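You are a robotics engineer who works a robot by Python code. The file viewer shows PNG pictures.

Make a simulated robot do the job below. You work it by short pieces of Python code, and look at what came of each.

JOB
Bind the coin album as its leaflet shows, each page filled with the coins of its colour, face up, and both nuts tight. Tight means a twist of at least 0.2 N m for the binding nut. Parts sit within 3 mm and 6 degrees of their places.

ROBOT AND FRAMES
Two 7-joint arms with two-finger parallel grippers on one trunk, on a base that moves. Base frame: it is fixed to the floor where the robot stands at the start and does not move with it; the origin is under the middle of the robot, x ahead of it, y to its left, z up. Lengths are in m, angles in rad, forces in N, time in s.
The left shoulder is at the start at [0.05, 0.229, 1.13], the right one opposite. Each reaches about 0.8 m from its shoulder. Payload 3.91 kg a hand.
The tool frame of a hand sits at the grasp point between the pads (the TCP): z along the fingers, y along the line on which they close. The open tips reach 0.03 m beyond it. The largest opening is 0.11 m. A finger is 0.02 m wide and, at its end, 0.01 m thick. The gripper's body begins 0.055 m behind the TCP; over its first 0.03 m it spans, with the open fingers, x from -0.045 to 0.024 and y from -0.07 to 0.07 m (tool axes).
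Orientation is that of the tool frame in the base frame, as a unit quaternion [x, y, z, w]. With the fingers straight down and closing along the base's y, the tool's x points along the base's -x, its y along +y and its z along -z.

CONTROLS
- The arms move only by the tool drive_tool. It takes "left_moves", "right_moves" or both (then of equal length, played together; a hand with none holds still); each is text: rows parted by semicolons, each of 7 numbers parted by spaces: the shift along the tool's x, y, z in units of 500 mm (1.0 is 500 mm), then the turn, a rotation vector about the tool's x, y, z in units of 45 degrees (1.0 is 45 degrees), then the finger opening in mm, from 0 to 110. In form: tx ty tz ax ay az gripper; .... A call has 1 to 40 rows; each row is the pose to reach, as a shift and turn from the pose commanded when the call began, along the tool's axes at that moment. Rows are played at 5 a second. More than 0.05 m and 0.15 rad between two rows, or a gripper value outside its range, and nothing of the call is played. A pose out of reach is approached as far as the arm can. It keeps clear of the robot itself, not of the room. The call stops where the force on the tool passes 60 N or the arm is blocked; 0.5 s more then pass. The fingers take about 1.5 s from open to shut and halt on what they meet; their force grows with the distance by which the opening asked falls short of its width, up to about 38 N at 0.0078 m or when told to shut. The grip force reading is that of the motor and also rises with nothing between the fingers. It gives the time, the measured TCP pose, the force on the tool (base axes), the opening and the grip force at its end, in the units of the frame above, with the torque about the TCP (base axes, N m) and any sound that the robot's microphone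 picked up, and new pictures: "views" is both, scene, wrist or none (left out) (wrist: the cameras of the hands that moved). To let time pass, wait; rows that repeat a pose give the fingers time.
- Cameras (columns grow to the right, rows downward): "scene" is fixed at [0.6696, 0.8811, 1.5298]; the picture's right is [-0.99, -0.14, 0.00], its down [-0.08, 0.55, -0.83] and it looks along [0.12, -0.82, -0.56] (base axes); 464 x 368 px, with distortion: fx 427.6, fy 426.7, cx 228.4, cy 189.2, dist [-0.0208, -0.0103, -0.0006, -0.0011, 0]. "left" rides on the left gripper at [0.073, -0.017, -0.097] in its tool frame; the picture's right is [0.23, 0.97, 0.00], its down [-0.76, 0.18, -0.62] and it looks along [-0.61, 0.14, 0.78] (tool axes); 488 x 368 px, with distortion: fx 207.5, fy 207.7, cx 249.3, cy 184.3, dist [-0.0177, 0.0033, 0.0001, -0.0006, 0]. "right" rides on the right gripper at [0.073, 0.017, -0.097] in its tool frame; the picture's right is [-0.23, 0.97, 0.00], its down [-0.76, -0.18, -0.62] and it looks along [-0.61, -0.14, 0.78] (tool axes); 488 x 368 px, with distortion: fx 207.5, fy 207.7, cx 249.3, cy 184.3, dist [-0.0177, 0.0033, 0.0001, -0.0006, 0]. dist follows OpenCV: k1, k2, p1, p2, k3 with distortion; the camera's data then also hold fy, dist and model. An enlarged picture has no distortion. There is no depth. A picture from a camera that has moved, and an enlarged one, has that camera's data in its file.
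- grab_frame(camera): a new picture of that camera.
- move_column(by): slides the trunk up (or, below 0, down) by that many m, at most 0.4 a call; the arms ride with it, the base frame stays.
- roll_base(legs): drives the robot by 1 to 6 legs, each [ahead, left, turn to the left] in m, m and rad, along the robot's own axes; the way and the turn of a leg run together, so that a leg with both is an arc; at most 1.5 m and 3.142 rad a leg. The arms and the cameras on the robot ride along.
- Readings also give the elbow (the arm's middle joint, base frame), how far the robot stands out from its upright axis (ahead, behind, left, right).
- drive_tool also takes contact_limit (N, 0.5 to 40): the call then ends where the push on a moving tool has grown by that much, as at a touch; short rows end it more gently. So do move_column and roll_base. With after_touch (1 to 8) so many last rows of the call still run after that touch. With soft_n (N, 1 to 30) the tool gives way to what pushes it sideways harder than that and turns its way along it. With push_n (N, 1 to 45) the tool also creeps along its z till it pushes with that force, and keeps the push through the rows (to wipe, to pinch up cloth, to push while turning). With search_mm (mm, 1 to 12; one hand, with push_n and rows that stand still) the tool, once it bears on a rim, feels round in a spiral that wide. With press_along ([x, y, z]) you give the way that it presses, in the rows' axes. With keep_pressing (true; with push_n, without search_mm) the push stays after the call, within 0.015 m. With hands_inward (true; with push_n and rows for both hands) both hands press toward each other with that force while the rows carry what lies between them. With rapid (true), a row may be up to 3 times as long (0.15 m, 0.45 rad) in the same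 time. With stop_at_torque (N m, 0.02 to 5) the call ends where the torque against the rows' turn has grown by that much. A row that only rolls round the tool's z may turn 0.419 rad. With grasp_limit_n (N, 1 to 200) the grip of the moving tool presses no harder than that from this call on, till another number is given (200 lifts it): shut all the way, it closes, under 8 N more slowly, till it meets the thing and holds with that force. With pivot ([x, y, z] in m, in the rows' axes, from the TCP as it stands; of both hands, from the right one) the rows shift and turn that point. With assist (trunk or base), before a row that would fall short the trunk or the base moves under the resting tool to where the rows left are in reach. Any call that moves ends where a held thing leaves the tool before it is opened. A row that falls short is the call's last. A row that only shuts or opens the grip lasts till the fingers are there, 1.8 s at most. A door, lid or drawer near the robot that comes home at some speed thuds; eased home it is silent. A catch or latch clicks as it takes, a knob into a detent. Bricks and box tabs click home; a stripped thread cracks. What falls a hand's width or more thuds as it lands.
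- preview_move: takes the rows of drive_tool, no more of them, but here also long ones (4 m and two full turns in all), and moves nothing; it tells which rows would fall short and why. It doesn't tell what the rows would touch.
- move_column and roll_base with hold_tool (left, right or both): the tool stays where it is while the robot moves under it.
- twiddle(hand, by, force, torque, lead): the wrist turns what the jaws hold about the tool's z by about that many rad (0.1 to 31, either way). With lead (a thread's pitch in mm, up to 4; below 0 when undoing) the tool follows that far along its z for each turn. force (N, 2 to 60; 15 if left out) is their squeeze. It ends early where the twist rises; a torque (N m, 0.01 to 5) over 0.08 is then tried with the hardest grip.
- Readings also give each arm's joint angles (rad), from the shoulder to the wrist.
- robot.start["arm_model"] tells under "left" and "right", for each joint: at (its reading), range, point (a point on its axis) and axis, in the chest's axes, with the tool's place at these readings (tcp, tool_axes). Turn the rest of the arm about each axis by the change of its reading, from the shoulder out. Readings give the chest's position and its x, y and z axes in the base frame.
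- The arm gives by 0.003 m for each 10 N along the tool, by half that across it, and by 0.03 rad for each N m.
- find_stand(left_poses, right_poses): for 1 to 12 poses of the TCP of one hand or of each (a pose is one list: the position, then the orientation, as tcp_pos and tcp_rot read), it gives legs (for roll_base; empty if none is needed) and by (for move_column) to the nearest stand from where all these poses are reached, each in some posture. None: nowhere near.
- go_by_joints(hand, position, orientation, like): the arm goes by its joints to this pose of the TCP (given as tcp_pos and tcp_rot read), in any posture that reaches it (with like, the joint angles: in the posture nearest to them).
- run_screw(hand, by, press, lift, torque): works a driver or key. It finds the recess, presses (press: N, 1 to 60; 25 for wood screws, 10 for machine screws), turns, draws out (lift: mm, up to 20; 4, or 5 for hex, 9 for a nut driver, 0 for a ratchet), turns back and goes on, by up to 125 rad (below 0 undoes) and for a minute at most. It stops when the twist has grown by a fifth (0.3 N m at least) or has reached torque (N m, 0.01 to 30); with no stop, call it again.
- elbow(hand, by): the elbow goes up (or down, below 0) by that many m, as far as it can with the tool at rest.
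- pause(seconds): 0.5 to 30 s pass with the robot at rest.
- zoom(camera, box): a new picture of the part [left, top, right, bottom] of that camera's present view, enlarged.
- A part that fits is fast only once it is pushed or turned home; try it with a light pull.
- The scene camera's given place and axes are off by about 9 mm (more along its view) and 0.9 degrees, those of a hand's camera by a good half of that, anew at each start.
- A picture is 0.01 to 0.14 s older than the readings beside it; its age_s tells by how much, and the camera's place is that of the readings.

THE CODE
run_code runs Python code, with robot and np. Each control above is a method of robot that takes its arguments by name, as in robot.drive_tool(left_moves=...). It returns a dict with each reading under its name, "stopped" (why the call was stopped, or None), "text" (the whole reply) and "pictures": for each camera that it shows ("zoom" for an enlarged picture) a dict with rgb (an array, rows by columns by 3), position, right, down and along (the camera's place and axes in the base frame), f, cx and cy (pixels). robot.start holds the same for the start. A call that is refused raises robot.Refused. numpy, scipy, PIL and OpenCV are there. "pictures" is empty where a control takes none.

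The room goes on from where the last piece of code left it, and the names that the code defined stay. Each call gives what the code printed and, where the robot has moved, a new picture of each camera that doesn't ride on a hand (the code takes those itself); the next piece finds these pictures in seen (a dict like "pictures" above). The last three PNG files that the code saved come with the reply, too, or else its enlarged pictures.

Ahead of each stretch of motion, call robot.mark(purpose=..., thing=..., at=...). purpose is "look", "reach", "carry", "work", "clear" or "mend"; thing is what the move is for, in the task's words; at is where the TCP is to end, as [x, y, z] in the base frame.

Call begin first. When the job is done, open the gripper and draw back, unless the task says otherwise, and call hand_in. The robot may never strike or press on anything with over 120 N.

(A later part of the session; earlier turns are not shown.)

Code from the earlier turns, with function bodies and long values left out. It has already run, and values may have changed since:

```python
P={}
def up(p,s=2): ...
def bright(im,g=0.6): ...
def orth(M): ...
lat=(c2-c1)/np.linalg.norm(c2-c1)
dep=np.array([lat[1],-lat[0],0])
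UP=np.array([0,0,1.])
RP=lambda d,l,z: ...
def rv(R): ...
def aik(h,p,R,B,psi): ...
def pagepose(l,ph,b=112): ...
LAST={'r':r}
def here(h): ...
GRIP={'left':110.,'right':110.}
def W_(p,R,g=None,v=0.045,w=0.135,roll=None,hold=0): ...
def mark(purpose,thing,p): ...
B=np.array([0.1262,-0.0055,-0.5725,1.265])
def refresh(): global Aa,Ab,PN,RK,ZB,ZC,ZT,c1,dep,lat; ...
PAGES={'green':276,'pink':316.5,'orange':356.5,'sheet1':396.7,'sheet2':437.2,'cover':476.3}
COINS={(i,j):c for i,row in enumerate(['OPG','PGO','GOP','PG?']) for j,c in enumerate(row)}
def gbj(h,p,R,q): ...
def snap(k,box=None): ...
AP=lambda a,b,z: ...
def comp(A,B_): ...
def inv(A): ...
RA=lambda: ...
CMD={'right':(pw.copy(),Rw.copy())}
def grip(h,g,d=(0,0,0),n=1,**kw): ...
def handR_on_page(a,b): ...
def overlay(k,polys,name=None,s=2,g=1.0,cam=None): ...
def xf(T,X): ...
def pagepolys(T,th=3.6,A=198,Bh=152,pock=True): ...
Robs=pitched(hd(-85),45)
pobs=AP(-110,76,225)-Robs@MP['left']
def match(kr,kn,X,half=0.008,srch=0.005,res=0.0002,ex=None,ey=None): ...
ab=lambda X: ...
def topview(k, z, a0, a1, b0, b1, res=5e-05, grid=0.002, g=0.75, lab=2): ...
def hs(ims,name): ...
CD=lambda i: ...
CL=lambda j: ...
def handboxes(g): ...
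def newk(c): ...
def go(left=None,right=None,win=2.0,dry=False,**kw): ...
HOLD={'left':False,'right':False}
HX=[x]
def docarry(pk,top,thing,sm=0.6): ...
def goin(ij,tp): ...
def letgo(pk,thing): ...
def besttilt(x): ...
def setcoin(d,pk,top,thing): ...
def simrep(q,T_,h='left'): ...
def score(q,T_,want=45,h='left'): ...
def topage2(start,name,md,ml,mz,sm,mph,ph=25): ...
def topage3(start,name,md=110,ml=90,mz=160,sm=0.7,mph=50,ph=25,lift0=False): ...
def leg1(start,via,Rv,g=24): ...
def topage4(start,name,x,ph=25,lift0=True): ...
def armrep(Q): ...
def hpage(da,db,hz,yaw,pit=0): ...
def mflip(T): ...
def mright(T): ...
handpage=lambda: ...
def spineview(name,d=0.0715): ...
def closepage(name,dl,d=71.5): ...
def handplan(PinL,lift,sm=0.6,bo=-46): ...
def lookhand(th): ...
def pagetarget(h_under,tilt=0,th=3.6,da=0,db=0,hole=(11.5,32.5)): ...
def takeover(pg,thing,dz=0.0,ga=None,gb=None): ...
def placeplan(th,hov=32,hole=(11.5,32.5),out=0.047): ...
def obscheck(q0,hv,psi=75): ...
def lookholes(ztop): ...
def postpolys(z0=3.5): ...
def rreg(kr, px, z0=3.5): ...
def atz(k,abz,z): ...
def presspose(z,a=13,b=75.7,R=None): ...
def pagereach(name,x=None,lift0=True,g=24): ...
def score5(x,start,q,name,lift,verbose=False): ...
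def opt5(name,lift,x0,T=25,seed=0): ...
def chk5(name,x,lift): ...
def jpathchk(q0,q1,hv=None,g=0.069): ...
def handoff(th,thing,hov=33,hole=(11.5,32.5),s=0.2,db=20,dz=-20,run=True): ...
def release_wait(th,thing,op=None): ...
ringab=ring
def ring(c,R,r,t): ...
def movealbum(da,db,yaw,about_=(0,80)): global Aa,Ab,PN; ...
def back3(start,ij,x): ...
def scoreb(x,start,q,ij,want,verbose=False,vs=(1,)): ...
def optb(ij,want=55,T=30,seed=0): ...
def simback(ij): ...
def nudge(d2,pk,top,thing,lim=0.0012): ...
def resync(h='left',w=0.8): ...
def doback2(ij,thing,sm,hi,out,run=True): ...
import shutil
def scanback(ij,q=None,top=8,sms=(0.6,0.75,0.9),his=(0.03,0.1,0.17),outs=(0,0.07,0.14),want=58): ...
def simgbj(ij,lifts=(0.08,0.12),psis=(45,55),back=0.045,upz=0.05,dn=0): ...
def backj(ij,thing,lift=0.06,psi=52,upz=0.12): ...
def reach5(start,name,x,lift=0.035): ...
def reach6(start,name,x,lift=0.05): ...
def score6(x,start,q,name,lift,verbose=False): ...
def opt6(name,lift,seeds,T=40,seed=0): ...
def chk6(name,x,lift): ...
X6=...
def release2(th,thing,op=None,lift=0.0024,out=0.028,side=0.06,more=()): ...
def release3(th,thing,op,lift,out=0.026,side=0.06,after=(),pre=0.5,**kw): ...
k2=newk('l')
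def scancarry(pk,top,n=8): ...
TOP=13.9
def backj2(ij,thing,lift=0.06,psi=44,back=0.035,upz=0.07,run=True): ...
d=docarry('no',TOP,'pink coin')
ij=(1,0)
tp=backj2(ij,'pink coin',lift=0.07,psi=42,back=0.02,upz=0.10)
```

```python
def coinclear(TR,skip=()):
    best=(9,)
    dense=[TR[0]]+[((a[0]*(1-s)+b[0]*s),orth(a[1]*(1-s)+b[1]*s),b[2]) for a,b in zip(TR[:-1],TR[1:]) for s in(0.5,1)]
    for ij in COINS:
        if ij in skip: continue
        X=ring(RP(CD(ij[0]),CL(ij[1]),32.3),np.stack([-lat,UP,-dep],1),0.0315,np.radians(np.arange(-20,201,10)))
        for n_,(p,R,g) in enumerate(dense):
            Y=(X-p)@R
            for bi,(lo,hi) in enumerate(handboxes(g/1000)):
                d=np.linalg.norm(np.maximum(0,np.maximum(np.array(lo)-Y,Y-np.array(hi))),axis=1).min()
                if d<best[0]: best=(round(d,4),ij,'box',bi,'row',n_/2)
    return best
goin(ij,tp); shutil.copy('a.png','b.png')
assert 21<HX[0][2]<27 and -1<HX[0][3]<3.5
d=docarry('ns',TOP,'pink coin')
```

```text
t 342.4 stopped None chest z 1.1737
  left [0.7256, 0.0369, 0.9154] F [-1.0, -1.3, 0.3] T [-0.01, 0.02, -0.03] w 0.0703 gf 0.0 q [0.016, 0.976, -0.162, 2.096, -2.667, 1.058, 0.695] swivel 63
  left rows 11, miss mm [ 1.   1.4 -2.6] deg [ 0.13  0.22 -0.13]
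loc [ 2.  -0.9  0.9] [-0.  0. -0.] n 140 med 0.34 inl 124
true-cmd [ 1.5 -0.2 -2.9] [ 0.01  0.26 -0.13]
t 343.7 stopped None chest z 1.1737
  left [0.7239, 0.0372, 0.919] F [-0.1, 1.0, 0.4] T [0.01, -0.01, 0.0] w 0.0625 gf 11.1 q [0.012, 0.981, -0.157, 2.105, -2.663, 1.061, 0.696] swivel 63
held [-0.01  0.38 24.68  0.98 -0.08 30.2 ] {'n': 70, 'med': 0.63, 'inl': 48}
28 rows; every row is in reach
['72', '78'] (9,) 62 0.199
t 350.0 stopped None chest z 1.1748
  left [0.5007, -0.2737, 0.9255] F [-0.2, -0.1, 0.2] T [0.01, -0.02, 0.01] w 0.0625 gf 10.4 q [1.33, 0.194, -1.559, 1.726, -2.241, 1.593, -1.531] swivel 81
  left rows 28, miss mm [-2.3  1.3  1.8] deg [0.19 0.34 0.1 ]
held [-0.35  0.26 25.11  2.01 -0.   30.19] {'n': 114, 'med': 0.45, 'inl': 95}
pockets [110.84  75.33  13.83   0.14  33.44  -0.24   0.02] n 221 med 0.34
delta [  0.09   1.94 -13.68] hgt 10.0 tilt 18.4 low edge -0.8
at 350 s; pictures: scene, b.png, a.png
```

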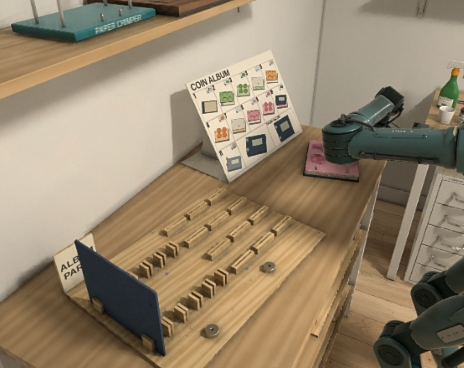

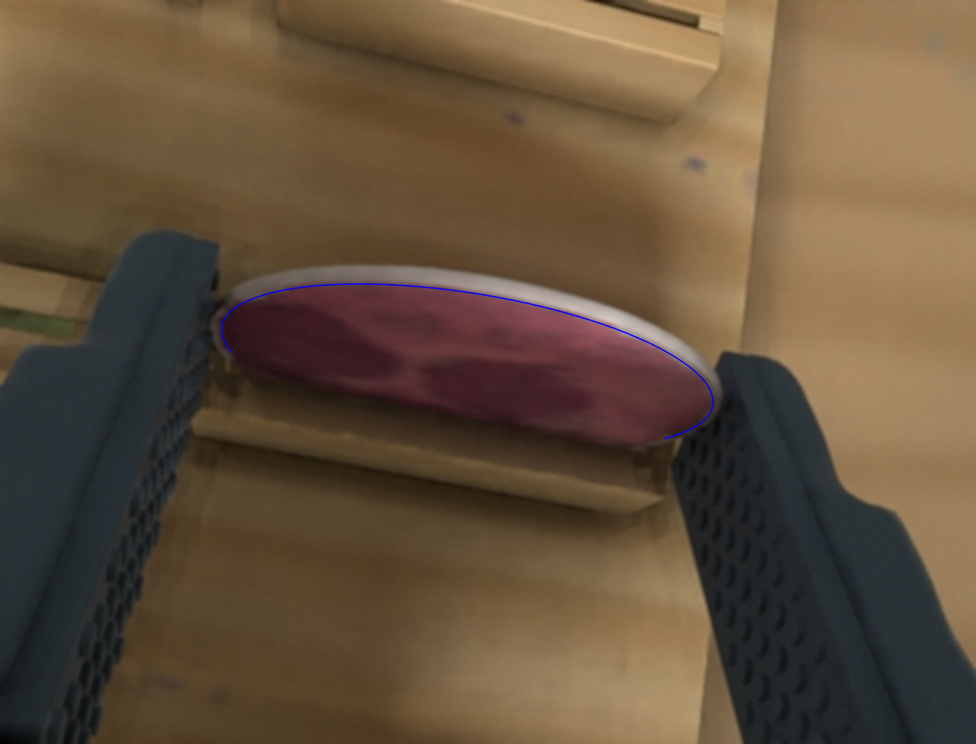

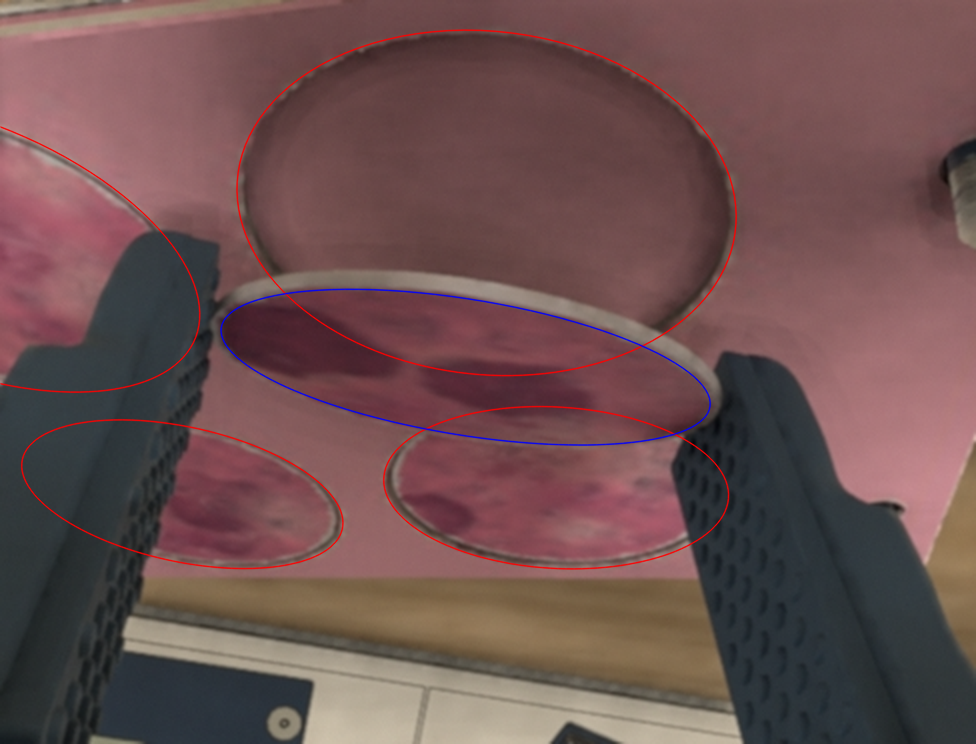

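```python
d2=setcoin(d*[0.9,0.9,0.97],'ns',TOP,'pink coin')
```

```text
t 351.1 stopped None chest z 1.1758
  left [0.5023, -0.2759, 0.9132] F [0.2, 0.0, -1.2] T [0.01, -0.03, 0.03] w 0.0625 gf 11.7 q [1.297, 0.192, -1.56, 1.709, -2.276, 1.58, -1.541] swivel 80
  left rows 4, miss mm [-1.7  0.5  2.5] deg [0.12 0.29 0.19]
held [-0.59  0.27 25.5   1.86  0.03 30.18] {'n': 116, 'med': 0.41, 'inl': 94}
pockets [110.61  75.76  13.19   0.21  33.33  -0.12   0.03] n 146 med 0.33
delta [-1.08 -0.43 -1.84] hgt 9.8 tilt 18.2 low edge -1.0
NOT RELEASED
at 351 s; pictures: scene, a.png
```

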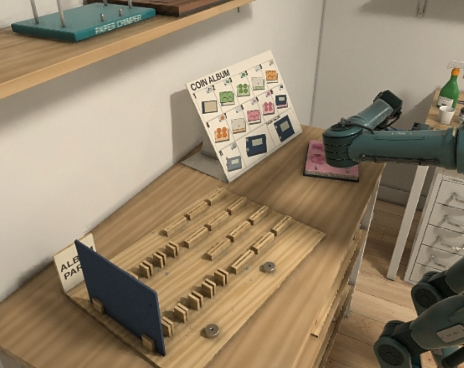

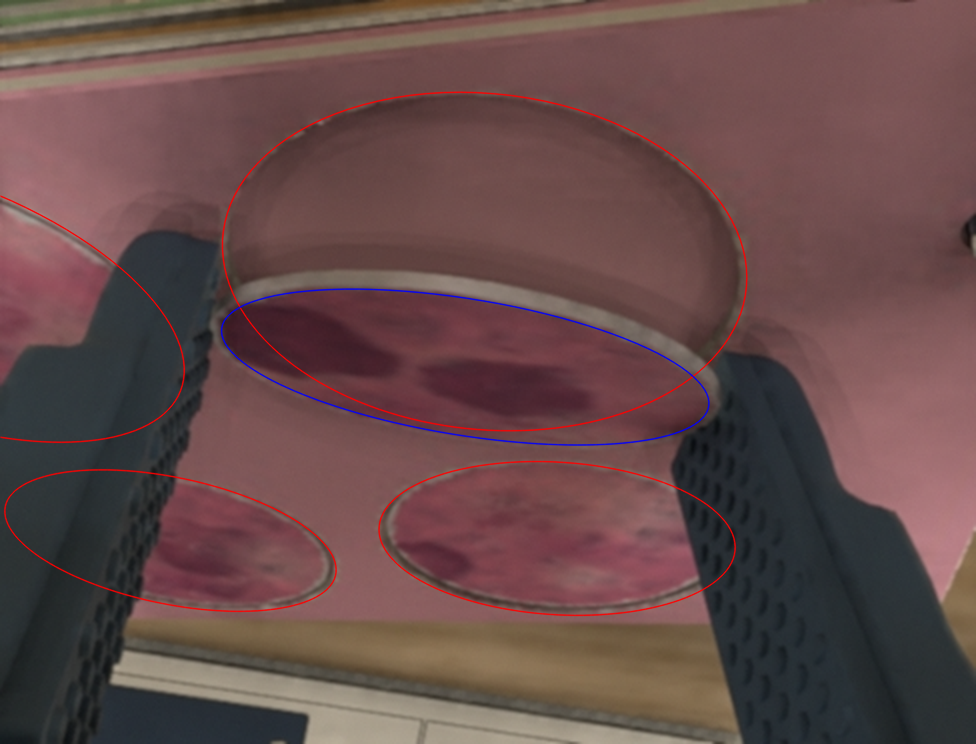

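```python
letgo('ns','pink coin')
```

```text
t 351.9 stopped None chest z 1.1758
  left [0.5024, -0.2758, 0.9129] F [-0.7, 0.1, -0.2] T [0.05, 0.01, -0.02] w 0.0703 gf 0.0 q [1.297, 0.192, -1.56, 1.709, -2.276, 1.58, -1.541] swivel 80
at 352 s; pictures: scene, a.png, b.png
```

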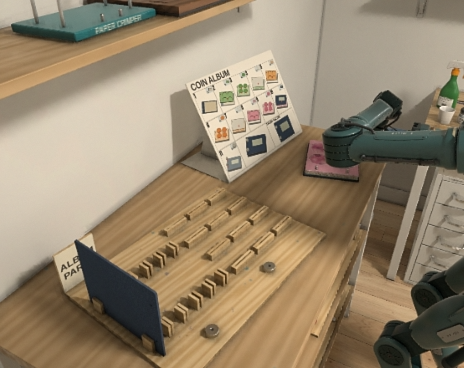

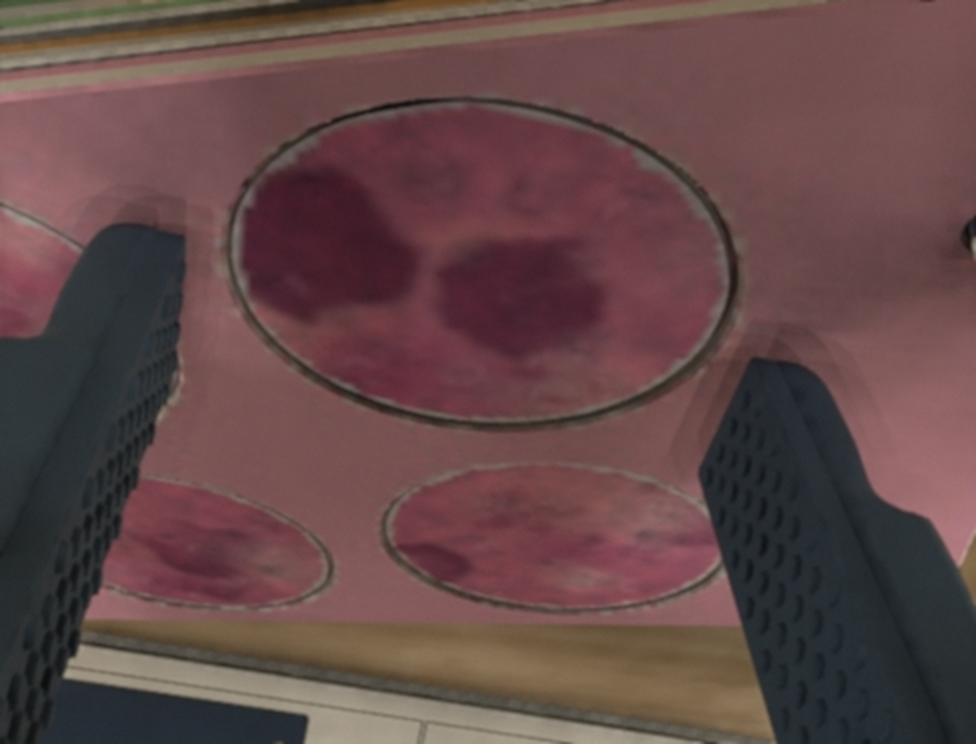

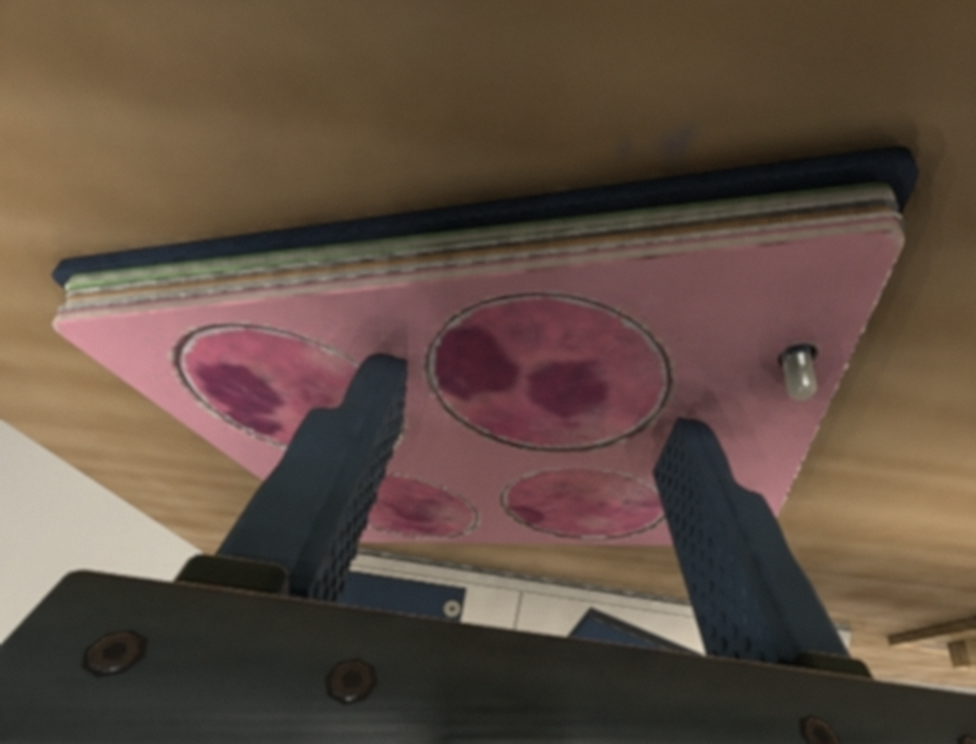

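```python
ROLL5=-1
X8=opt6('cover',0.05,[X6,X6*[1,1,1,1,1,1,0.5,1,1,1,1,1]],T=45)
wl=chk6('cover',X8,0.05)
```

```text
404 [np.float64(32.1), np.float64(33.8)] [ 0.68  0.57  0.04  0.5  -0.5   0.06  1.29 -0.07  0.89 -0.14  0.06 -0.35]
rows 27 sw 80 mg 0.30 q6 0.60 cl 0.060 cw 0.098 jl 11.2 step 0.19 [ 2.35  2.03 -2.27  0.94 -0.37  0.86 -1.63]
27 rows; every row is in reach
left hand (0.03, 'cover', 24) wrist (0.109, 'table', 24)
gap 60 (9,)
    swivel 82 marg 0.29(j3) q2max 2.15 q6min 0.58 [ 2.32  2.02 -2.27  0.94 -0.32  0.85 -1.65]
    swivel 78 marg 0.30(j3) q2max 2.16 q6min 0.61 [ 2.37  2.03 -2.26  0.94 -0.4   0.86 -1.62]
[[0.5, -0.28, 0.92], [0.52, -0.26, 0.96], [0.56, -0.2, 0.99], [0.61, -0.13, 1.01], [0.66, -0.05, 1.04], [0.67, 0.03, 1.06], [0.68, 0.11, 1.09], [0.69, 0.19, 1.11], [0.71, 0.25, 1.1], [0.73, 0.3, 1.08], [0.74, 0.35, 1.06], [0.76, 0.4, 1.03], [0.79, 0.45, 1.01], [0.81, 0.48, 0.99]]
grasp [ 2.76  1.94 -2.57  0.77 -0.39  0.84 -1.65]
    swivel 117 marg 0.00(j3) q2max 2.01 q6min 0.32 [ 1.92  1.1  -2.47  2.05  1.35  0.59 -1.5 ]
    swivel 112 marg 0.00(j3) q2max 2.01 q6min 0.33 [ 1.81  1.15 -2.33  2.05  1.28  0.52 -1.46]
arm (0.111, 'table') max step [0.16 0.16 0.12 0.19 0.13 0.11 0.08]
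at 352 s; pictures: scene
```

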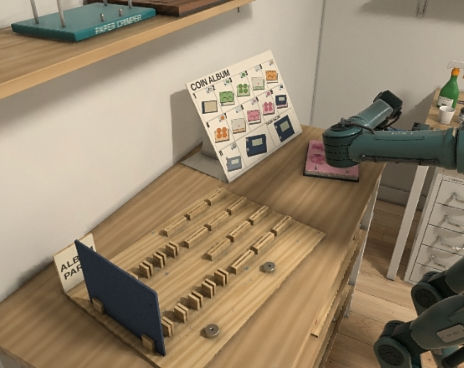

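```python
g=pagepose(PAGES['cover'],10,114)
TR=go(left=wl+[W_(*g,24),W_(g[0]+UP*0.19-dep*0.012,g[1],24)],dry=True)
mark('reach','front cover',g[0])
r=go(left=wl); k=spineview('cover',0.069)
snap('s_pk',[290,125,400,195]); up(P['s_pk']).save('c.png')
```

```text
33 rows; every row is in reach
t 357.8 stopped None chest z 1.1732
  left [0.8098, 0.4798, 0.9966] F [0.2, 0.0, -0.2] T [0.05, -0.04, 0.0] w 0.024 gf 0.0 q [2.29, 2.023, -2.243, 0.956, -0.328, 0.855, -1.637] swivel 82
  left rows 27, miss mm [-2.7  2.8  1.4] deg [-0.16  0.23 -0.16]
hand [  7.3 480.7 127.2] cmd [ 10.9 479.5 125.8]
at 358 s; pictures: scene, a.png, b.png, c.png
```

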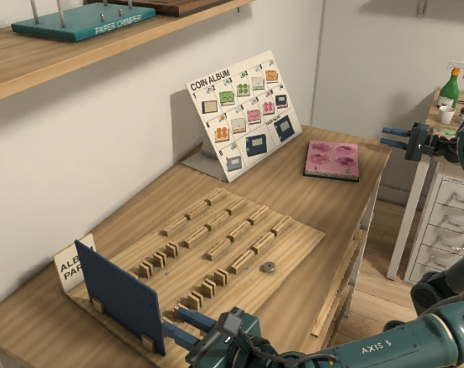

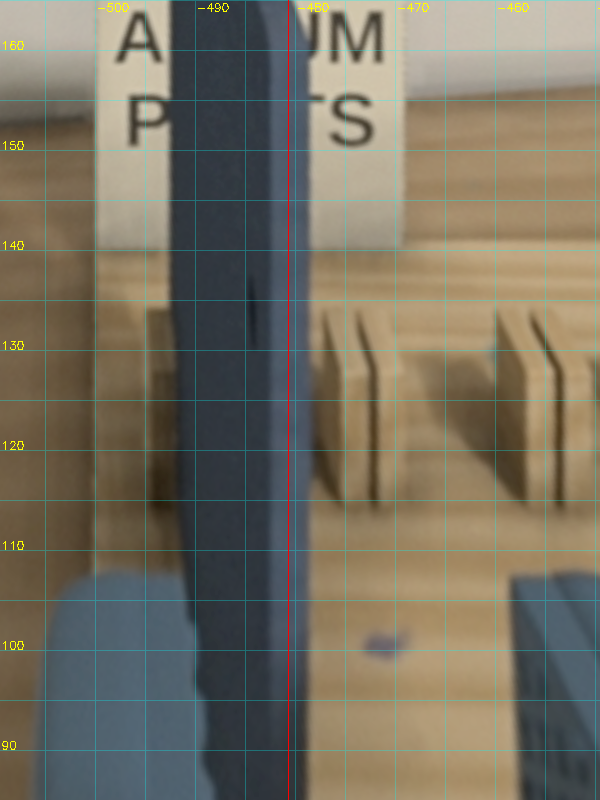

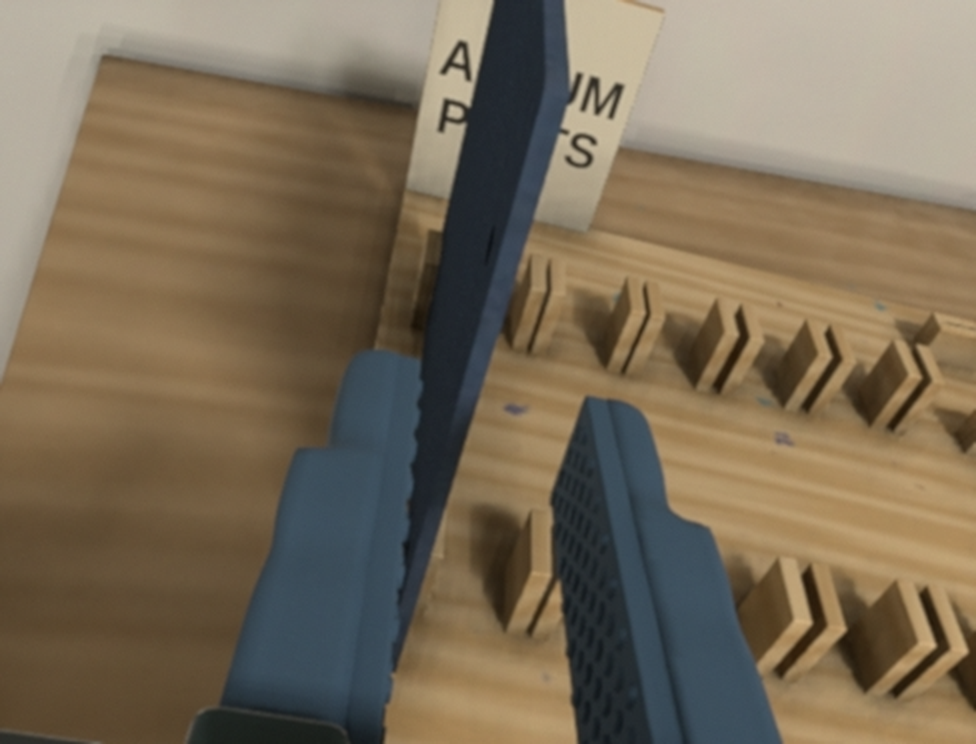

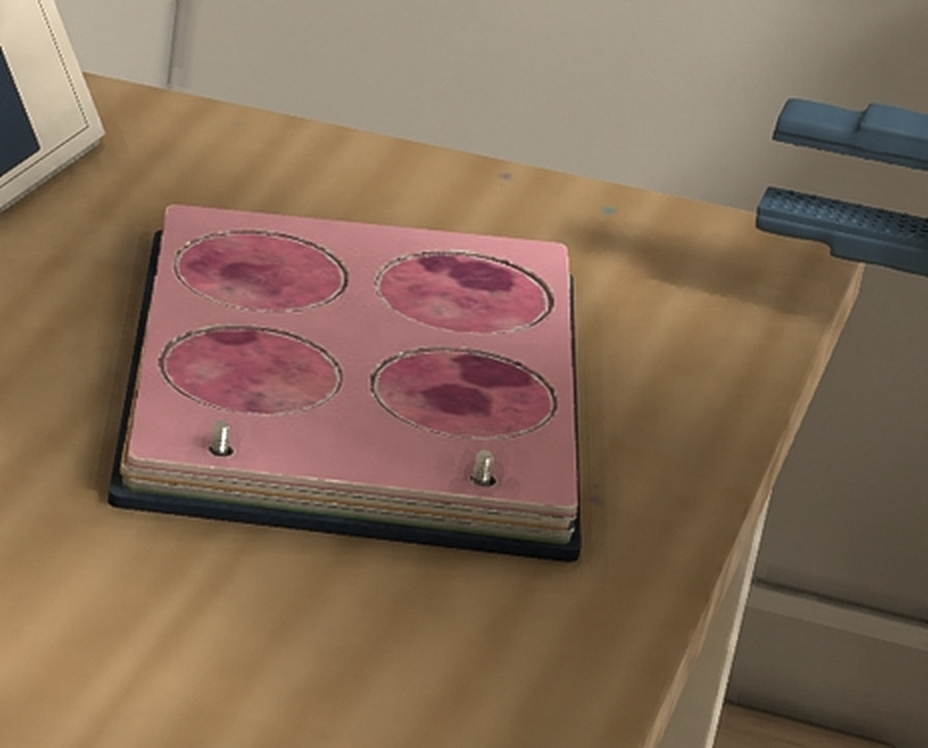

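```python
p,R=pagepose(479.3,10,114)
r=go(left=[W_(p,R,24,v=0.02)],win=1.5); k=spineview('cover',0.069)
```

```text
t 359.2 stopped None chest z 1.1734
  left [0.8649, 0.4495, 0.9832] F [0.4, 0.4, 0.0] T [-0.02, -0.01, -0.02] w 0.024 gf 0.0 q [2.8, 1.974, -2.564, 0.784, -0.539, 0.86, -1.58] swivel 70
  left rows 5, miss mm [-1.  2.  1.] deg [-0.11  0.39 -0.08]
hand [ 70.2 480.5 115. ] cmd [ 72.  479.3 114. ]
at 359 s; pictures: scene, a.png, b.png
```

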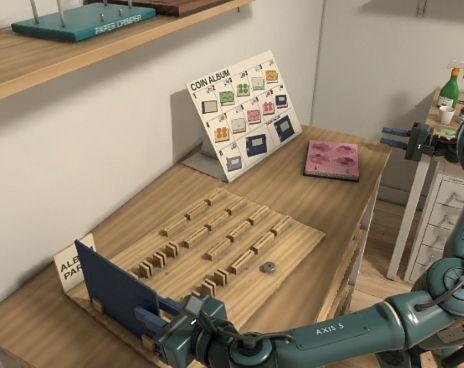

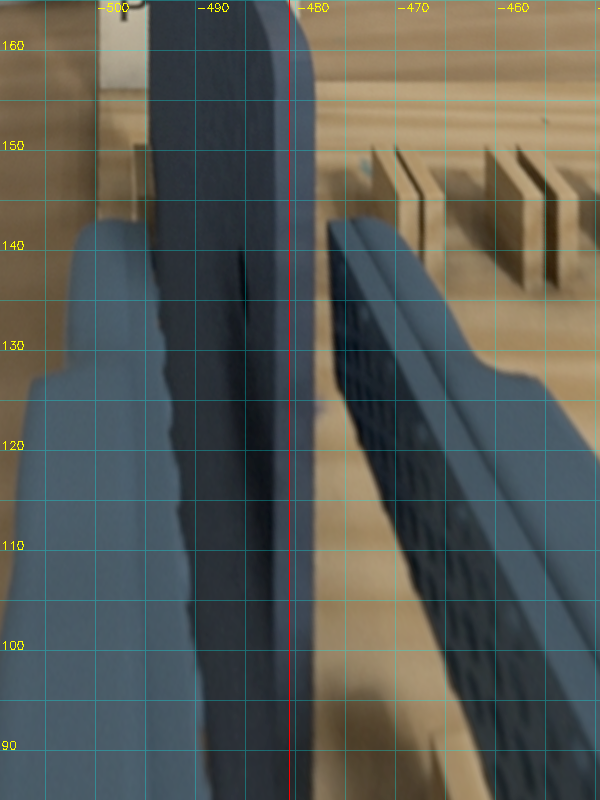

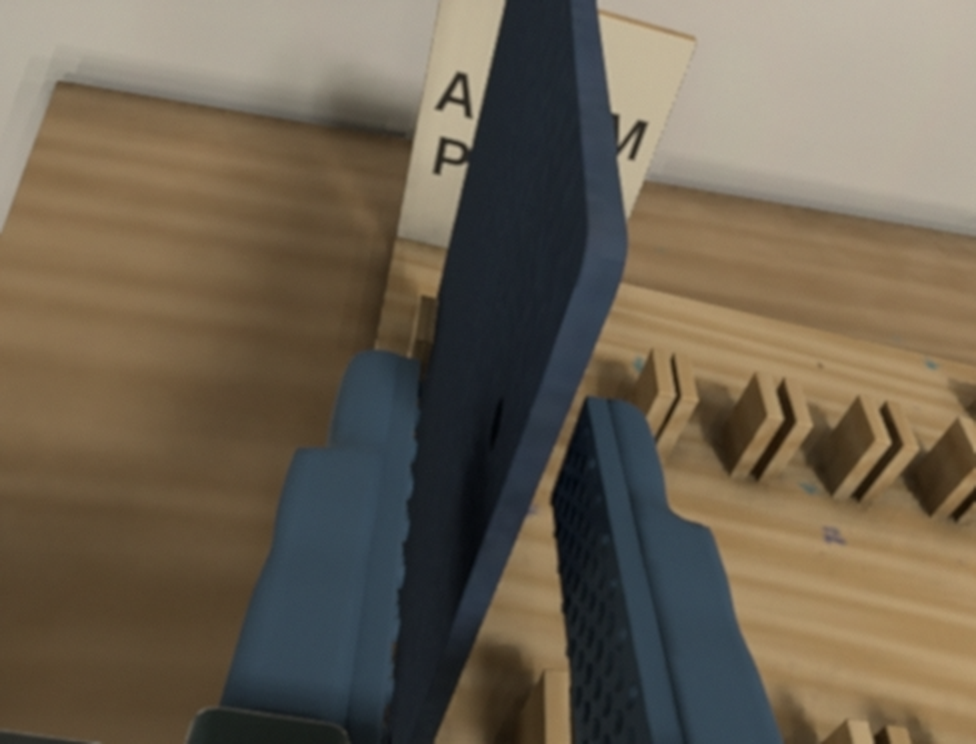

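```python
PinL=closepage('cover',-0.3,d=69)
wl,wr=handplan(PinL,0.198)
```

```text
t 360.4 stopped None chest z 1.1733
  left [0.8648, 0.4491, 0.9857] F [0.8, 0.3, 0.8] T [0.04, -0.06, -0.01] w 0.0037 gf 37.9 q [2.793, 1.972, -2.56, 0.787, -0.538, 0.857, -1.578] swivel 70
[ 70.5 479.8 117.1]
25 rows; every row is in reach
left hand (0.084, 'board', 0) wrist (0.103, 'table', 0)
  held [(4, 'board'), (16, 'board'), (37, 'board'), (69, 'board'), (111, 'board'), (145, 'shelf'), (115, 'shelf'), (107, 'shelf'), (113, 'shelf'), (119, 'shelf'), (126, 'shelf'), (133, 'shelf'), (141, 'shelf'), (150, 'shelf'), (160, 'shelf'), (171, 'shelf'), (171, 'leaflet'), (152, 'leaflet'), (143, 'leaflet'), (136, 'leaflet'), (130, 'leaflet'), (125, 'leaflet'), (124, 'leaflet'), (126, 'leaflet'), (128, 'leaflet')]
right hand (0.034, 'table', 0) wrist (0.098, 'table', 0)
    swivel 119 marg 0.00(j3) q2max 2.02 q6min 0.25 [ 1.96  1.06 -2.53  2.04  1.38  0.63 -1.51]
    swivel 113 marg 0.00(j3) q2max 2.01 q6min 0.32 [ 1.83  1.14 -2.35  2.04  1.29  0.53 -1.46]
    swivel 87 marg 0.00(j7) q2max 1.03 q6min 1.32 [ 1.32  0.37 -1.95  2.38 -0.51 -1.56 -3.  ]
    swivel 88 marg 0.00(j7) q2max 1.03 q6min 1.31 [ 1.33  0.36 -1.95  2.38 -0.5  -1.57 -3.  ]
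page-right [227, 180, 136, 96, 61, 35, 25, 23]
at 360 s; pictures: scene
```

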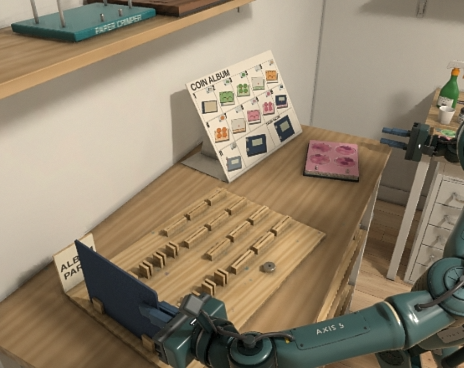

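```python
mark('carry','front cover',wl[-1]['p']); r=go(left=wl,right=wr)
k=newk('r'); snap(k+'a',[200,0,340,230]); pg=comp(here('left'),PinL)
overlay(k+'a',pagepolys(pg,4.0,206,161,pock=False)[:2],'a.png',g=0.7); bright(up(P[k+'a']),0.6).save('b.png')
print('right tcp in page',(comp(inv(pg),here('right'))[0]*1000).round(1),'page vs plan',((pg[0]-handpage()[0])*1000).round(1),np.degrees(rv(pg[1]@handpage()[1].T)).round(1))
snap('s_cv',[280,90,400,170]); up(P['s_cv']).save('c.png')
```

```text
t 365.9 stopped None chest z 1.1721
  left [0.6088, -0.1299, 1.0456] F [0.7, -0.1, -1.7] T [0.13, -0.04, 0.02] w 0.0037 gf 38.2 q [1.676, 1.201, -2.142, 2.059, 1.208, 0.438, -1.421] swivel 107
  right [0.4579, -0.1734, 1.0436] F [-0.5, -0.5, -0.8] T [0.03, -0.01, 0.04] w 0.0262 gf 0.1 q [1.468, 0.3, -2.049, 2.377, -0.426, -1.639, -2.878] swivel 97
  left rows 25, miss mm [-0.3  2.8  1.2] deg [0.01 0.17 0.19]
  right rows 25, miss mm [ 0.3 -0.5 -0. ] deg [-0.23  0.14 -0.34]
right tcp in page [ 13.8 -46.1  -1.6] page vs plan [-0.2  2.4  1.5] [0.  0.2 0.2]
at 366 s; pictures: scene, a.png, b.png, c.png
```

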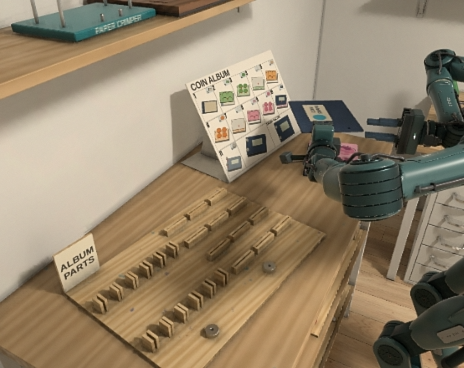

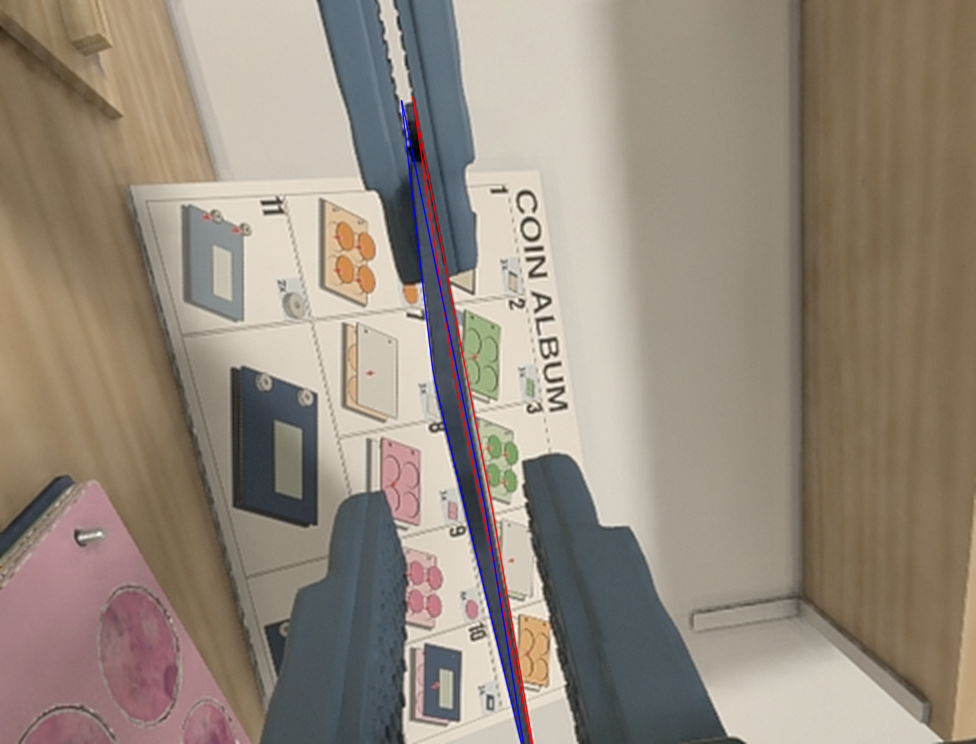

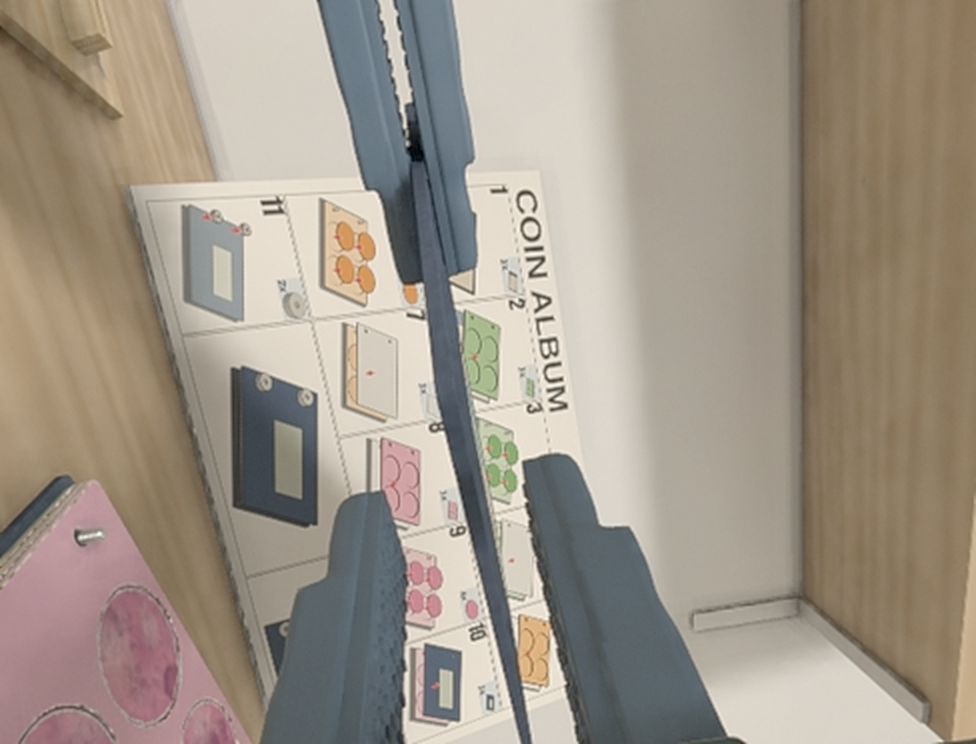

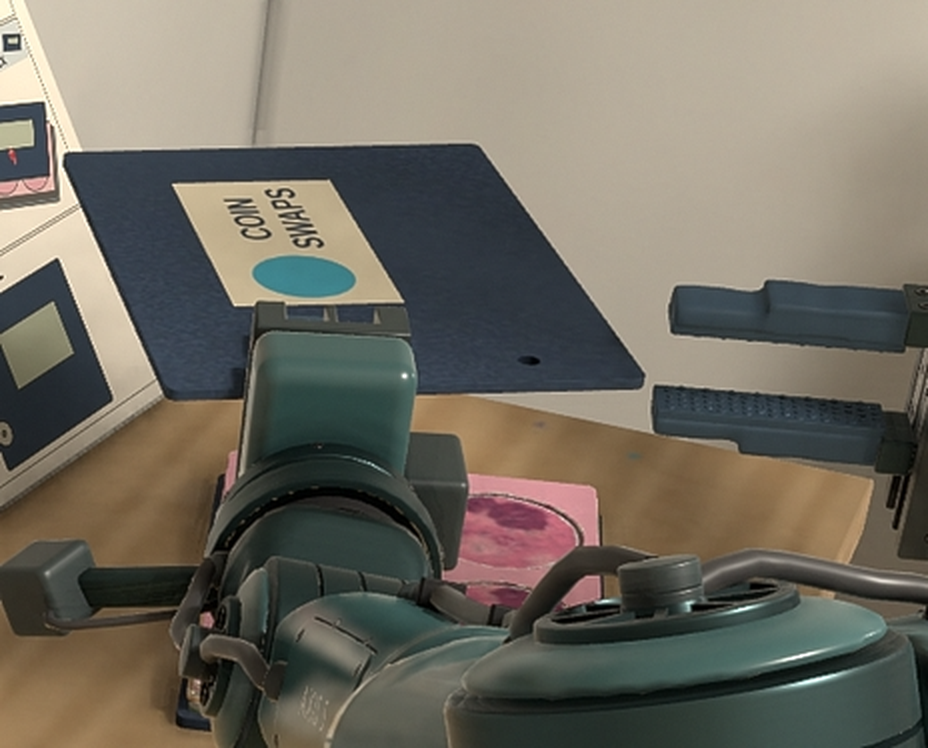

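```python
PinR=takeover(pg,'front cover',dz=1.6,ga=22.5,gb=-12.5)
print((comp(inv(comp(here('left'),PinL)),here('right'))[0]*1000).round(1))
```

```text
t 367.3 stopped None chest z 1.1719
  right [0.4931, -0.1748, 1.0434] F [-0.2, 0.4, 0.1] T [0.01, -0.01, 0.04] w 0.0233 gf 0.0 q [1.562, 0.248, -2.07, 2.265, -0.342, -1.562, -2.773] swivel 103
  right rows 5, miss mm [ 2.8 -0.3 -0.9] deg [-0.32  0.28 -0.29]
[ 24.5 -10.3  -0.8]
at 367 s; pictures: scene, b.png, a.png
```

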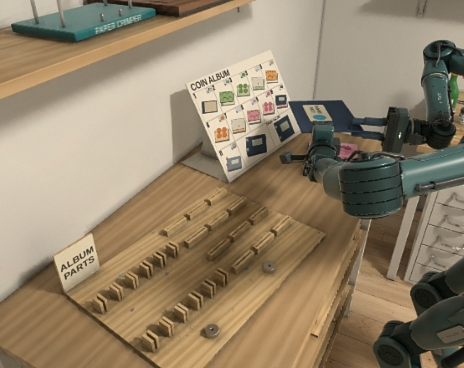

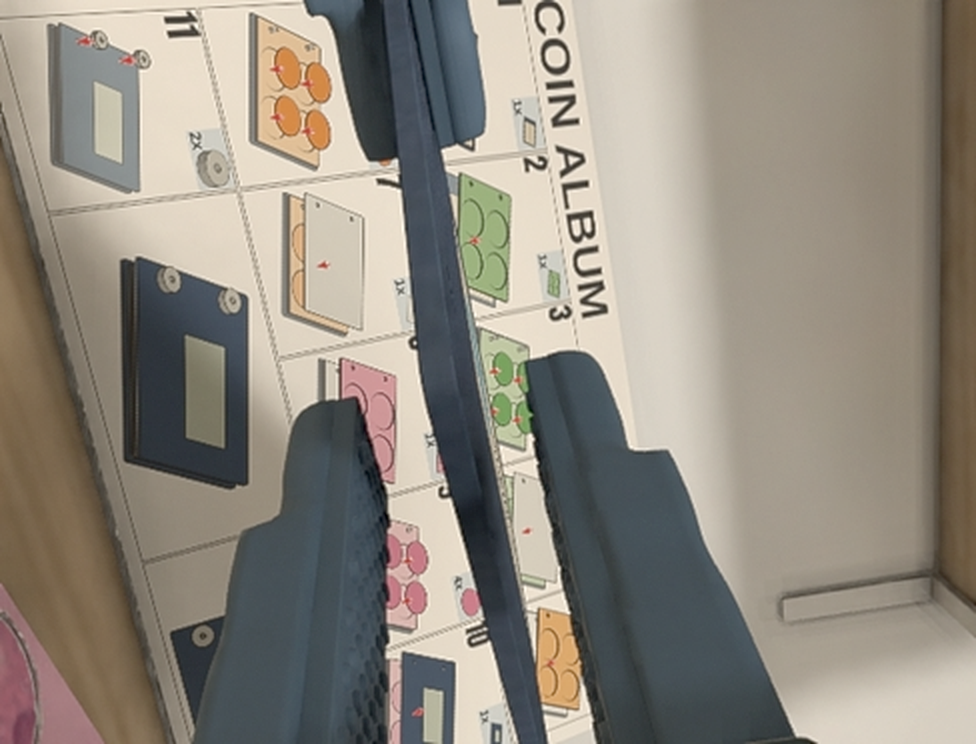

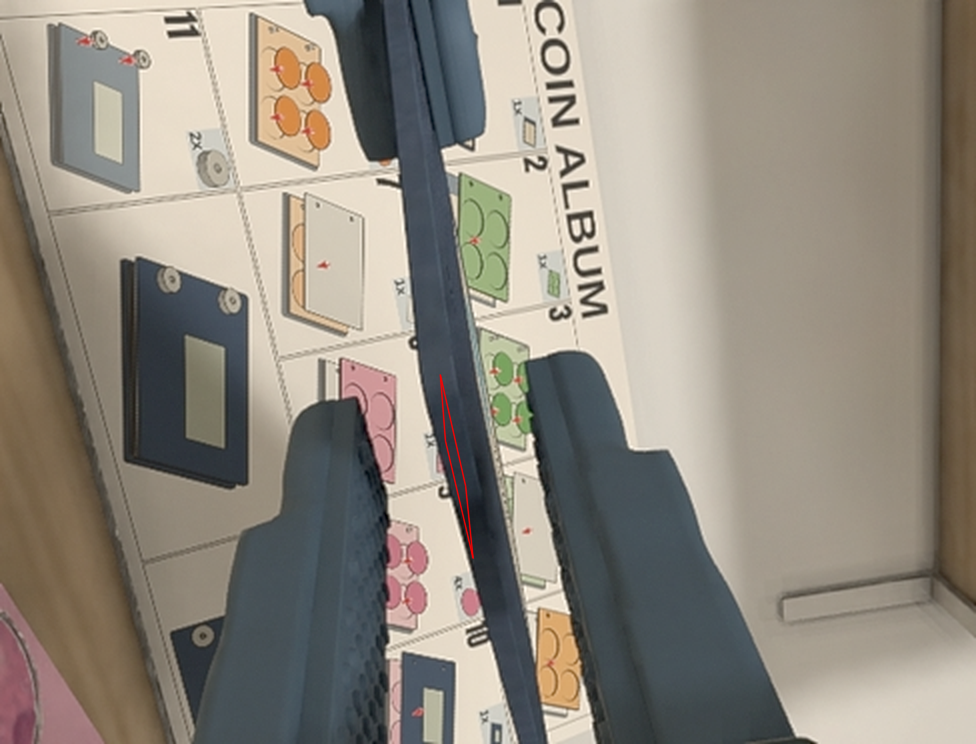

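```python
r=grip('right',0,d=(0,0,0.0007),n=3); HOLD['right']=True; GRIP['right']=4.0; print(r['left_wrist_force'],r['right_wrist_force'])
assert np.linalg.norm(r['right_wrist_force'])<8 and r['right_gripper_width']>0.002
PinR=inv(handR_on_page(23,-12))
hv=handoff(4.0,'front cover',hov=35,hole=(14.5,35.3))
q1=aik('left',pobs,Robs,B,92)[0]; jpathchk(LAST['r']['left_joint angles'],q1,hv)
```

```text
t 368.4 stopped None chest z 1.1718
  right [0.4913, -0.1741, 1.0449] F [-0.9, -0.9, 1.0] T [0.07, -0.15, 0.3] w 0.003 gf 38.1 q [1.564, 0.25, -2.07, 2.271, -0.346, -1.566, -2.773] swivel 103
[0.1, -0.2, -1.8] [-0.9, -0.9, 1.0]
15 rows; every row is in reach
page-left [5, 5, 8, 10, 11, 11, 28, 54, 80, 104, 117, 123, 128, 132, 134]
t 372.3 stopped None chest z 1.1669
  left [0.6279, -0.0795, 1.0271] F [0.5, -0.2, -0.2] T [-0.01, -0.01, 0.03] w 0.0715 gf 0.1 q [1.874, 1.347, -2.295, 2.054, 0.625, 0.344, -1.148] swivel 107
  right [0.4634, -0.2246, 0.9002] F [-0.2, -0.3, -0.2] T [0.08, 0.09, 0.03] w 0.003 gf 38.2 q [1.211, 0.223, -2.255, 2.004, -0.585, -1.806, -2.667] swivel 96
  left rows 15, miss mm [-1.2  2.   3.4] deg [ 0.01  0.16 -0.21]
  right rows 15, miss mm [ 1.6 -0.6 -0. ] deg [-0.18  0.5  -0.16]
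left hand (0.062, 'table', np.float64(0.77)) arm (0.14, 'board', np.float64(0.0)) dev 0.051 len 0.21
    [([-136, 138, 171], 141), ([-121, 101, 169], 129), ([-113, 67, 160], 118), ([-110, 40, 145], 107), ([-110, 24, 127], 78), ([-111, 20, 111], 56), ([-108, 27, 99], 54), ([-101, 44, 95], 71), ([-90, 65, 104], 76)] joint way 6.1
at 372 s; pictures: scene, b.png
```

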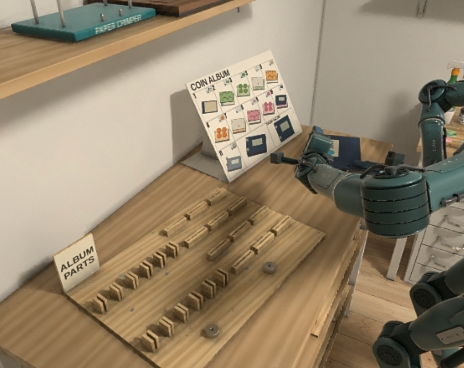

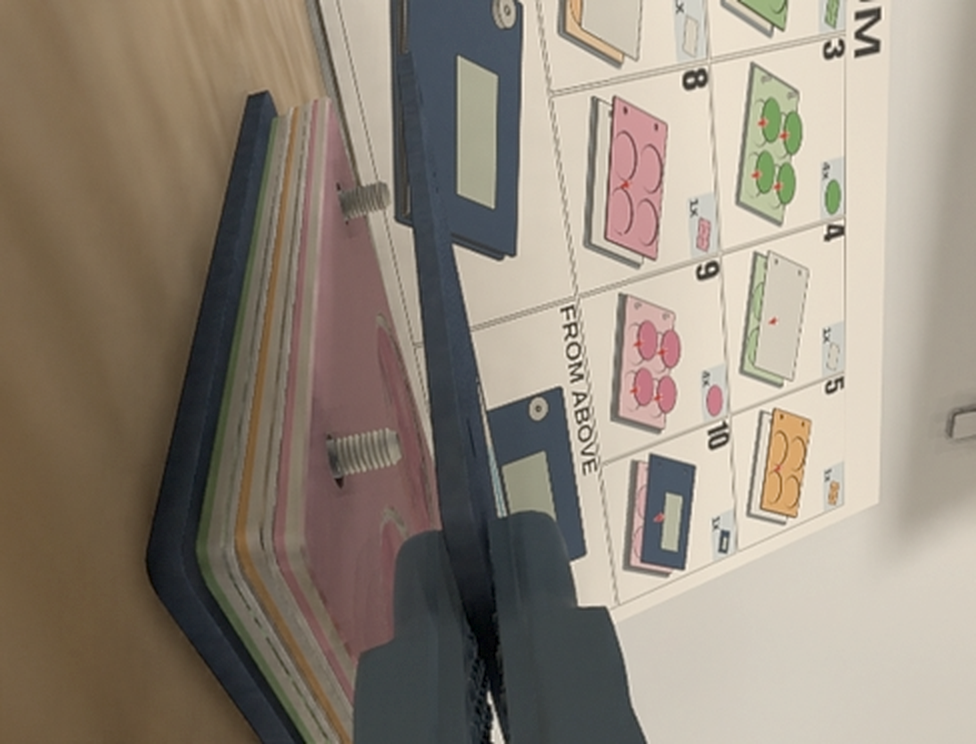

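```python
B[3]=1.167; q1=aik('left',pobs,Robs,B,92)[0]
mark('look','front cover holes and posts',pobs)
r=gbj('left',pobs,Robs,q1); CMD['left']=(pobs,Robs)
KREF=k2
k,kr=lookholes(34); snap(kr+'b',[200,110,280,190])
overlay(k+'a',postpolys(14.4),'b.png',g=0.6)
pg=rreg(kr+'a',[(400,447),(335,458),(388,195),(344,204)],z0=14.4)
HC=np.array([[0.0145,0.0353,0.002],[0.0145,0.1253,0.002]])
Hh=[ab(x) for x in xf(pg,HC)]; print(np.round(Hh,1))
im=overlay(kr+'b',postpolys(14.4)+[ringab(Hh[0])],'a.png',g=0.55)
hs([topview(k+'c',Hh[0][2],0,24,18,44,g=0.5),topview(k+'b',Hh[1][2],0,24,108,134,g=0.5),topview(KREF+'c',25.2,4,20,18,44),topview(KREF+'b',25.2,4,20,108,134)],'c.png')
for X in (AP(-2,156,0),AP(-2,-4,0),AP(-40,130,-5.3),AP(-30,10,-5.3)):
    a_,b_,sc,d=match(KREF+'a',k+'a',X,half=0.003 if X[2]>ZC-0.003 else 0.014); print('corner',round(sc,2),(RA().T@d*1000).round(2))
```

```text
t 376.1 stopped None chest z 1.1701
  left [0.5516, -0.1201, 0.9688] F [-0.1, 0.3, 0.1] T [0.01, 0.0, 0.0] w 0.0691 gf 0.1 q [1.375, 1.14, -1.613, 2.267, -2.028, 0.703, 0.361] swivel 91
  miss mm [1.4 0.3 0.1] deg [0.23 0.   0.09] like [ 1.41  1.14 -1.63  2.27 -2.02  0.7   0.36]
reg [ 1.  -1.9 -0.8] [-0.    0.01 -0.01] res [-0.6 -1.5  0.1  1.4  1.2 -1.5 -0.8  1.5]
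[[ 10.8  32.6  37. ]
 [ 11.1 122.6  36.3]]
corner 0.99 [-0.05  0.83  0.  ]
corner 0.99 [-0.51  1.26  0.  ]
corner 0.99 [-1.    0.73  0.  ]
corner 1.0 [-0.99  1.01  0.  ]
at 376 s; pictures: scene, b.png, a.png, c.png
```

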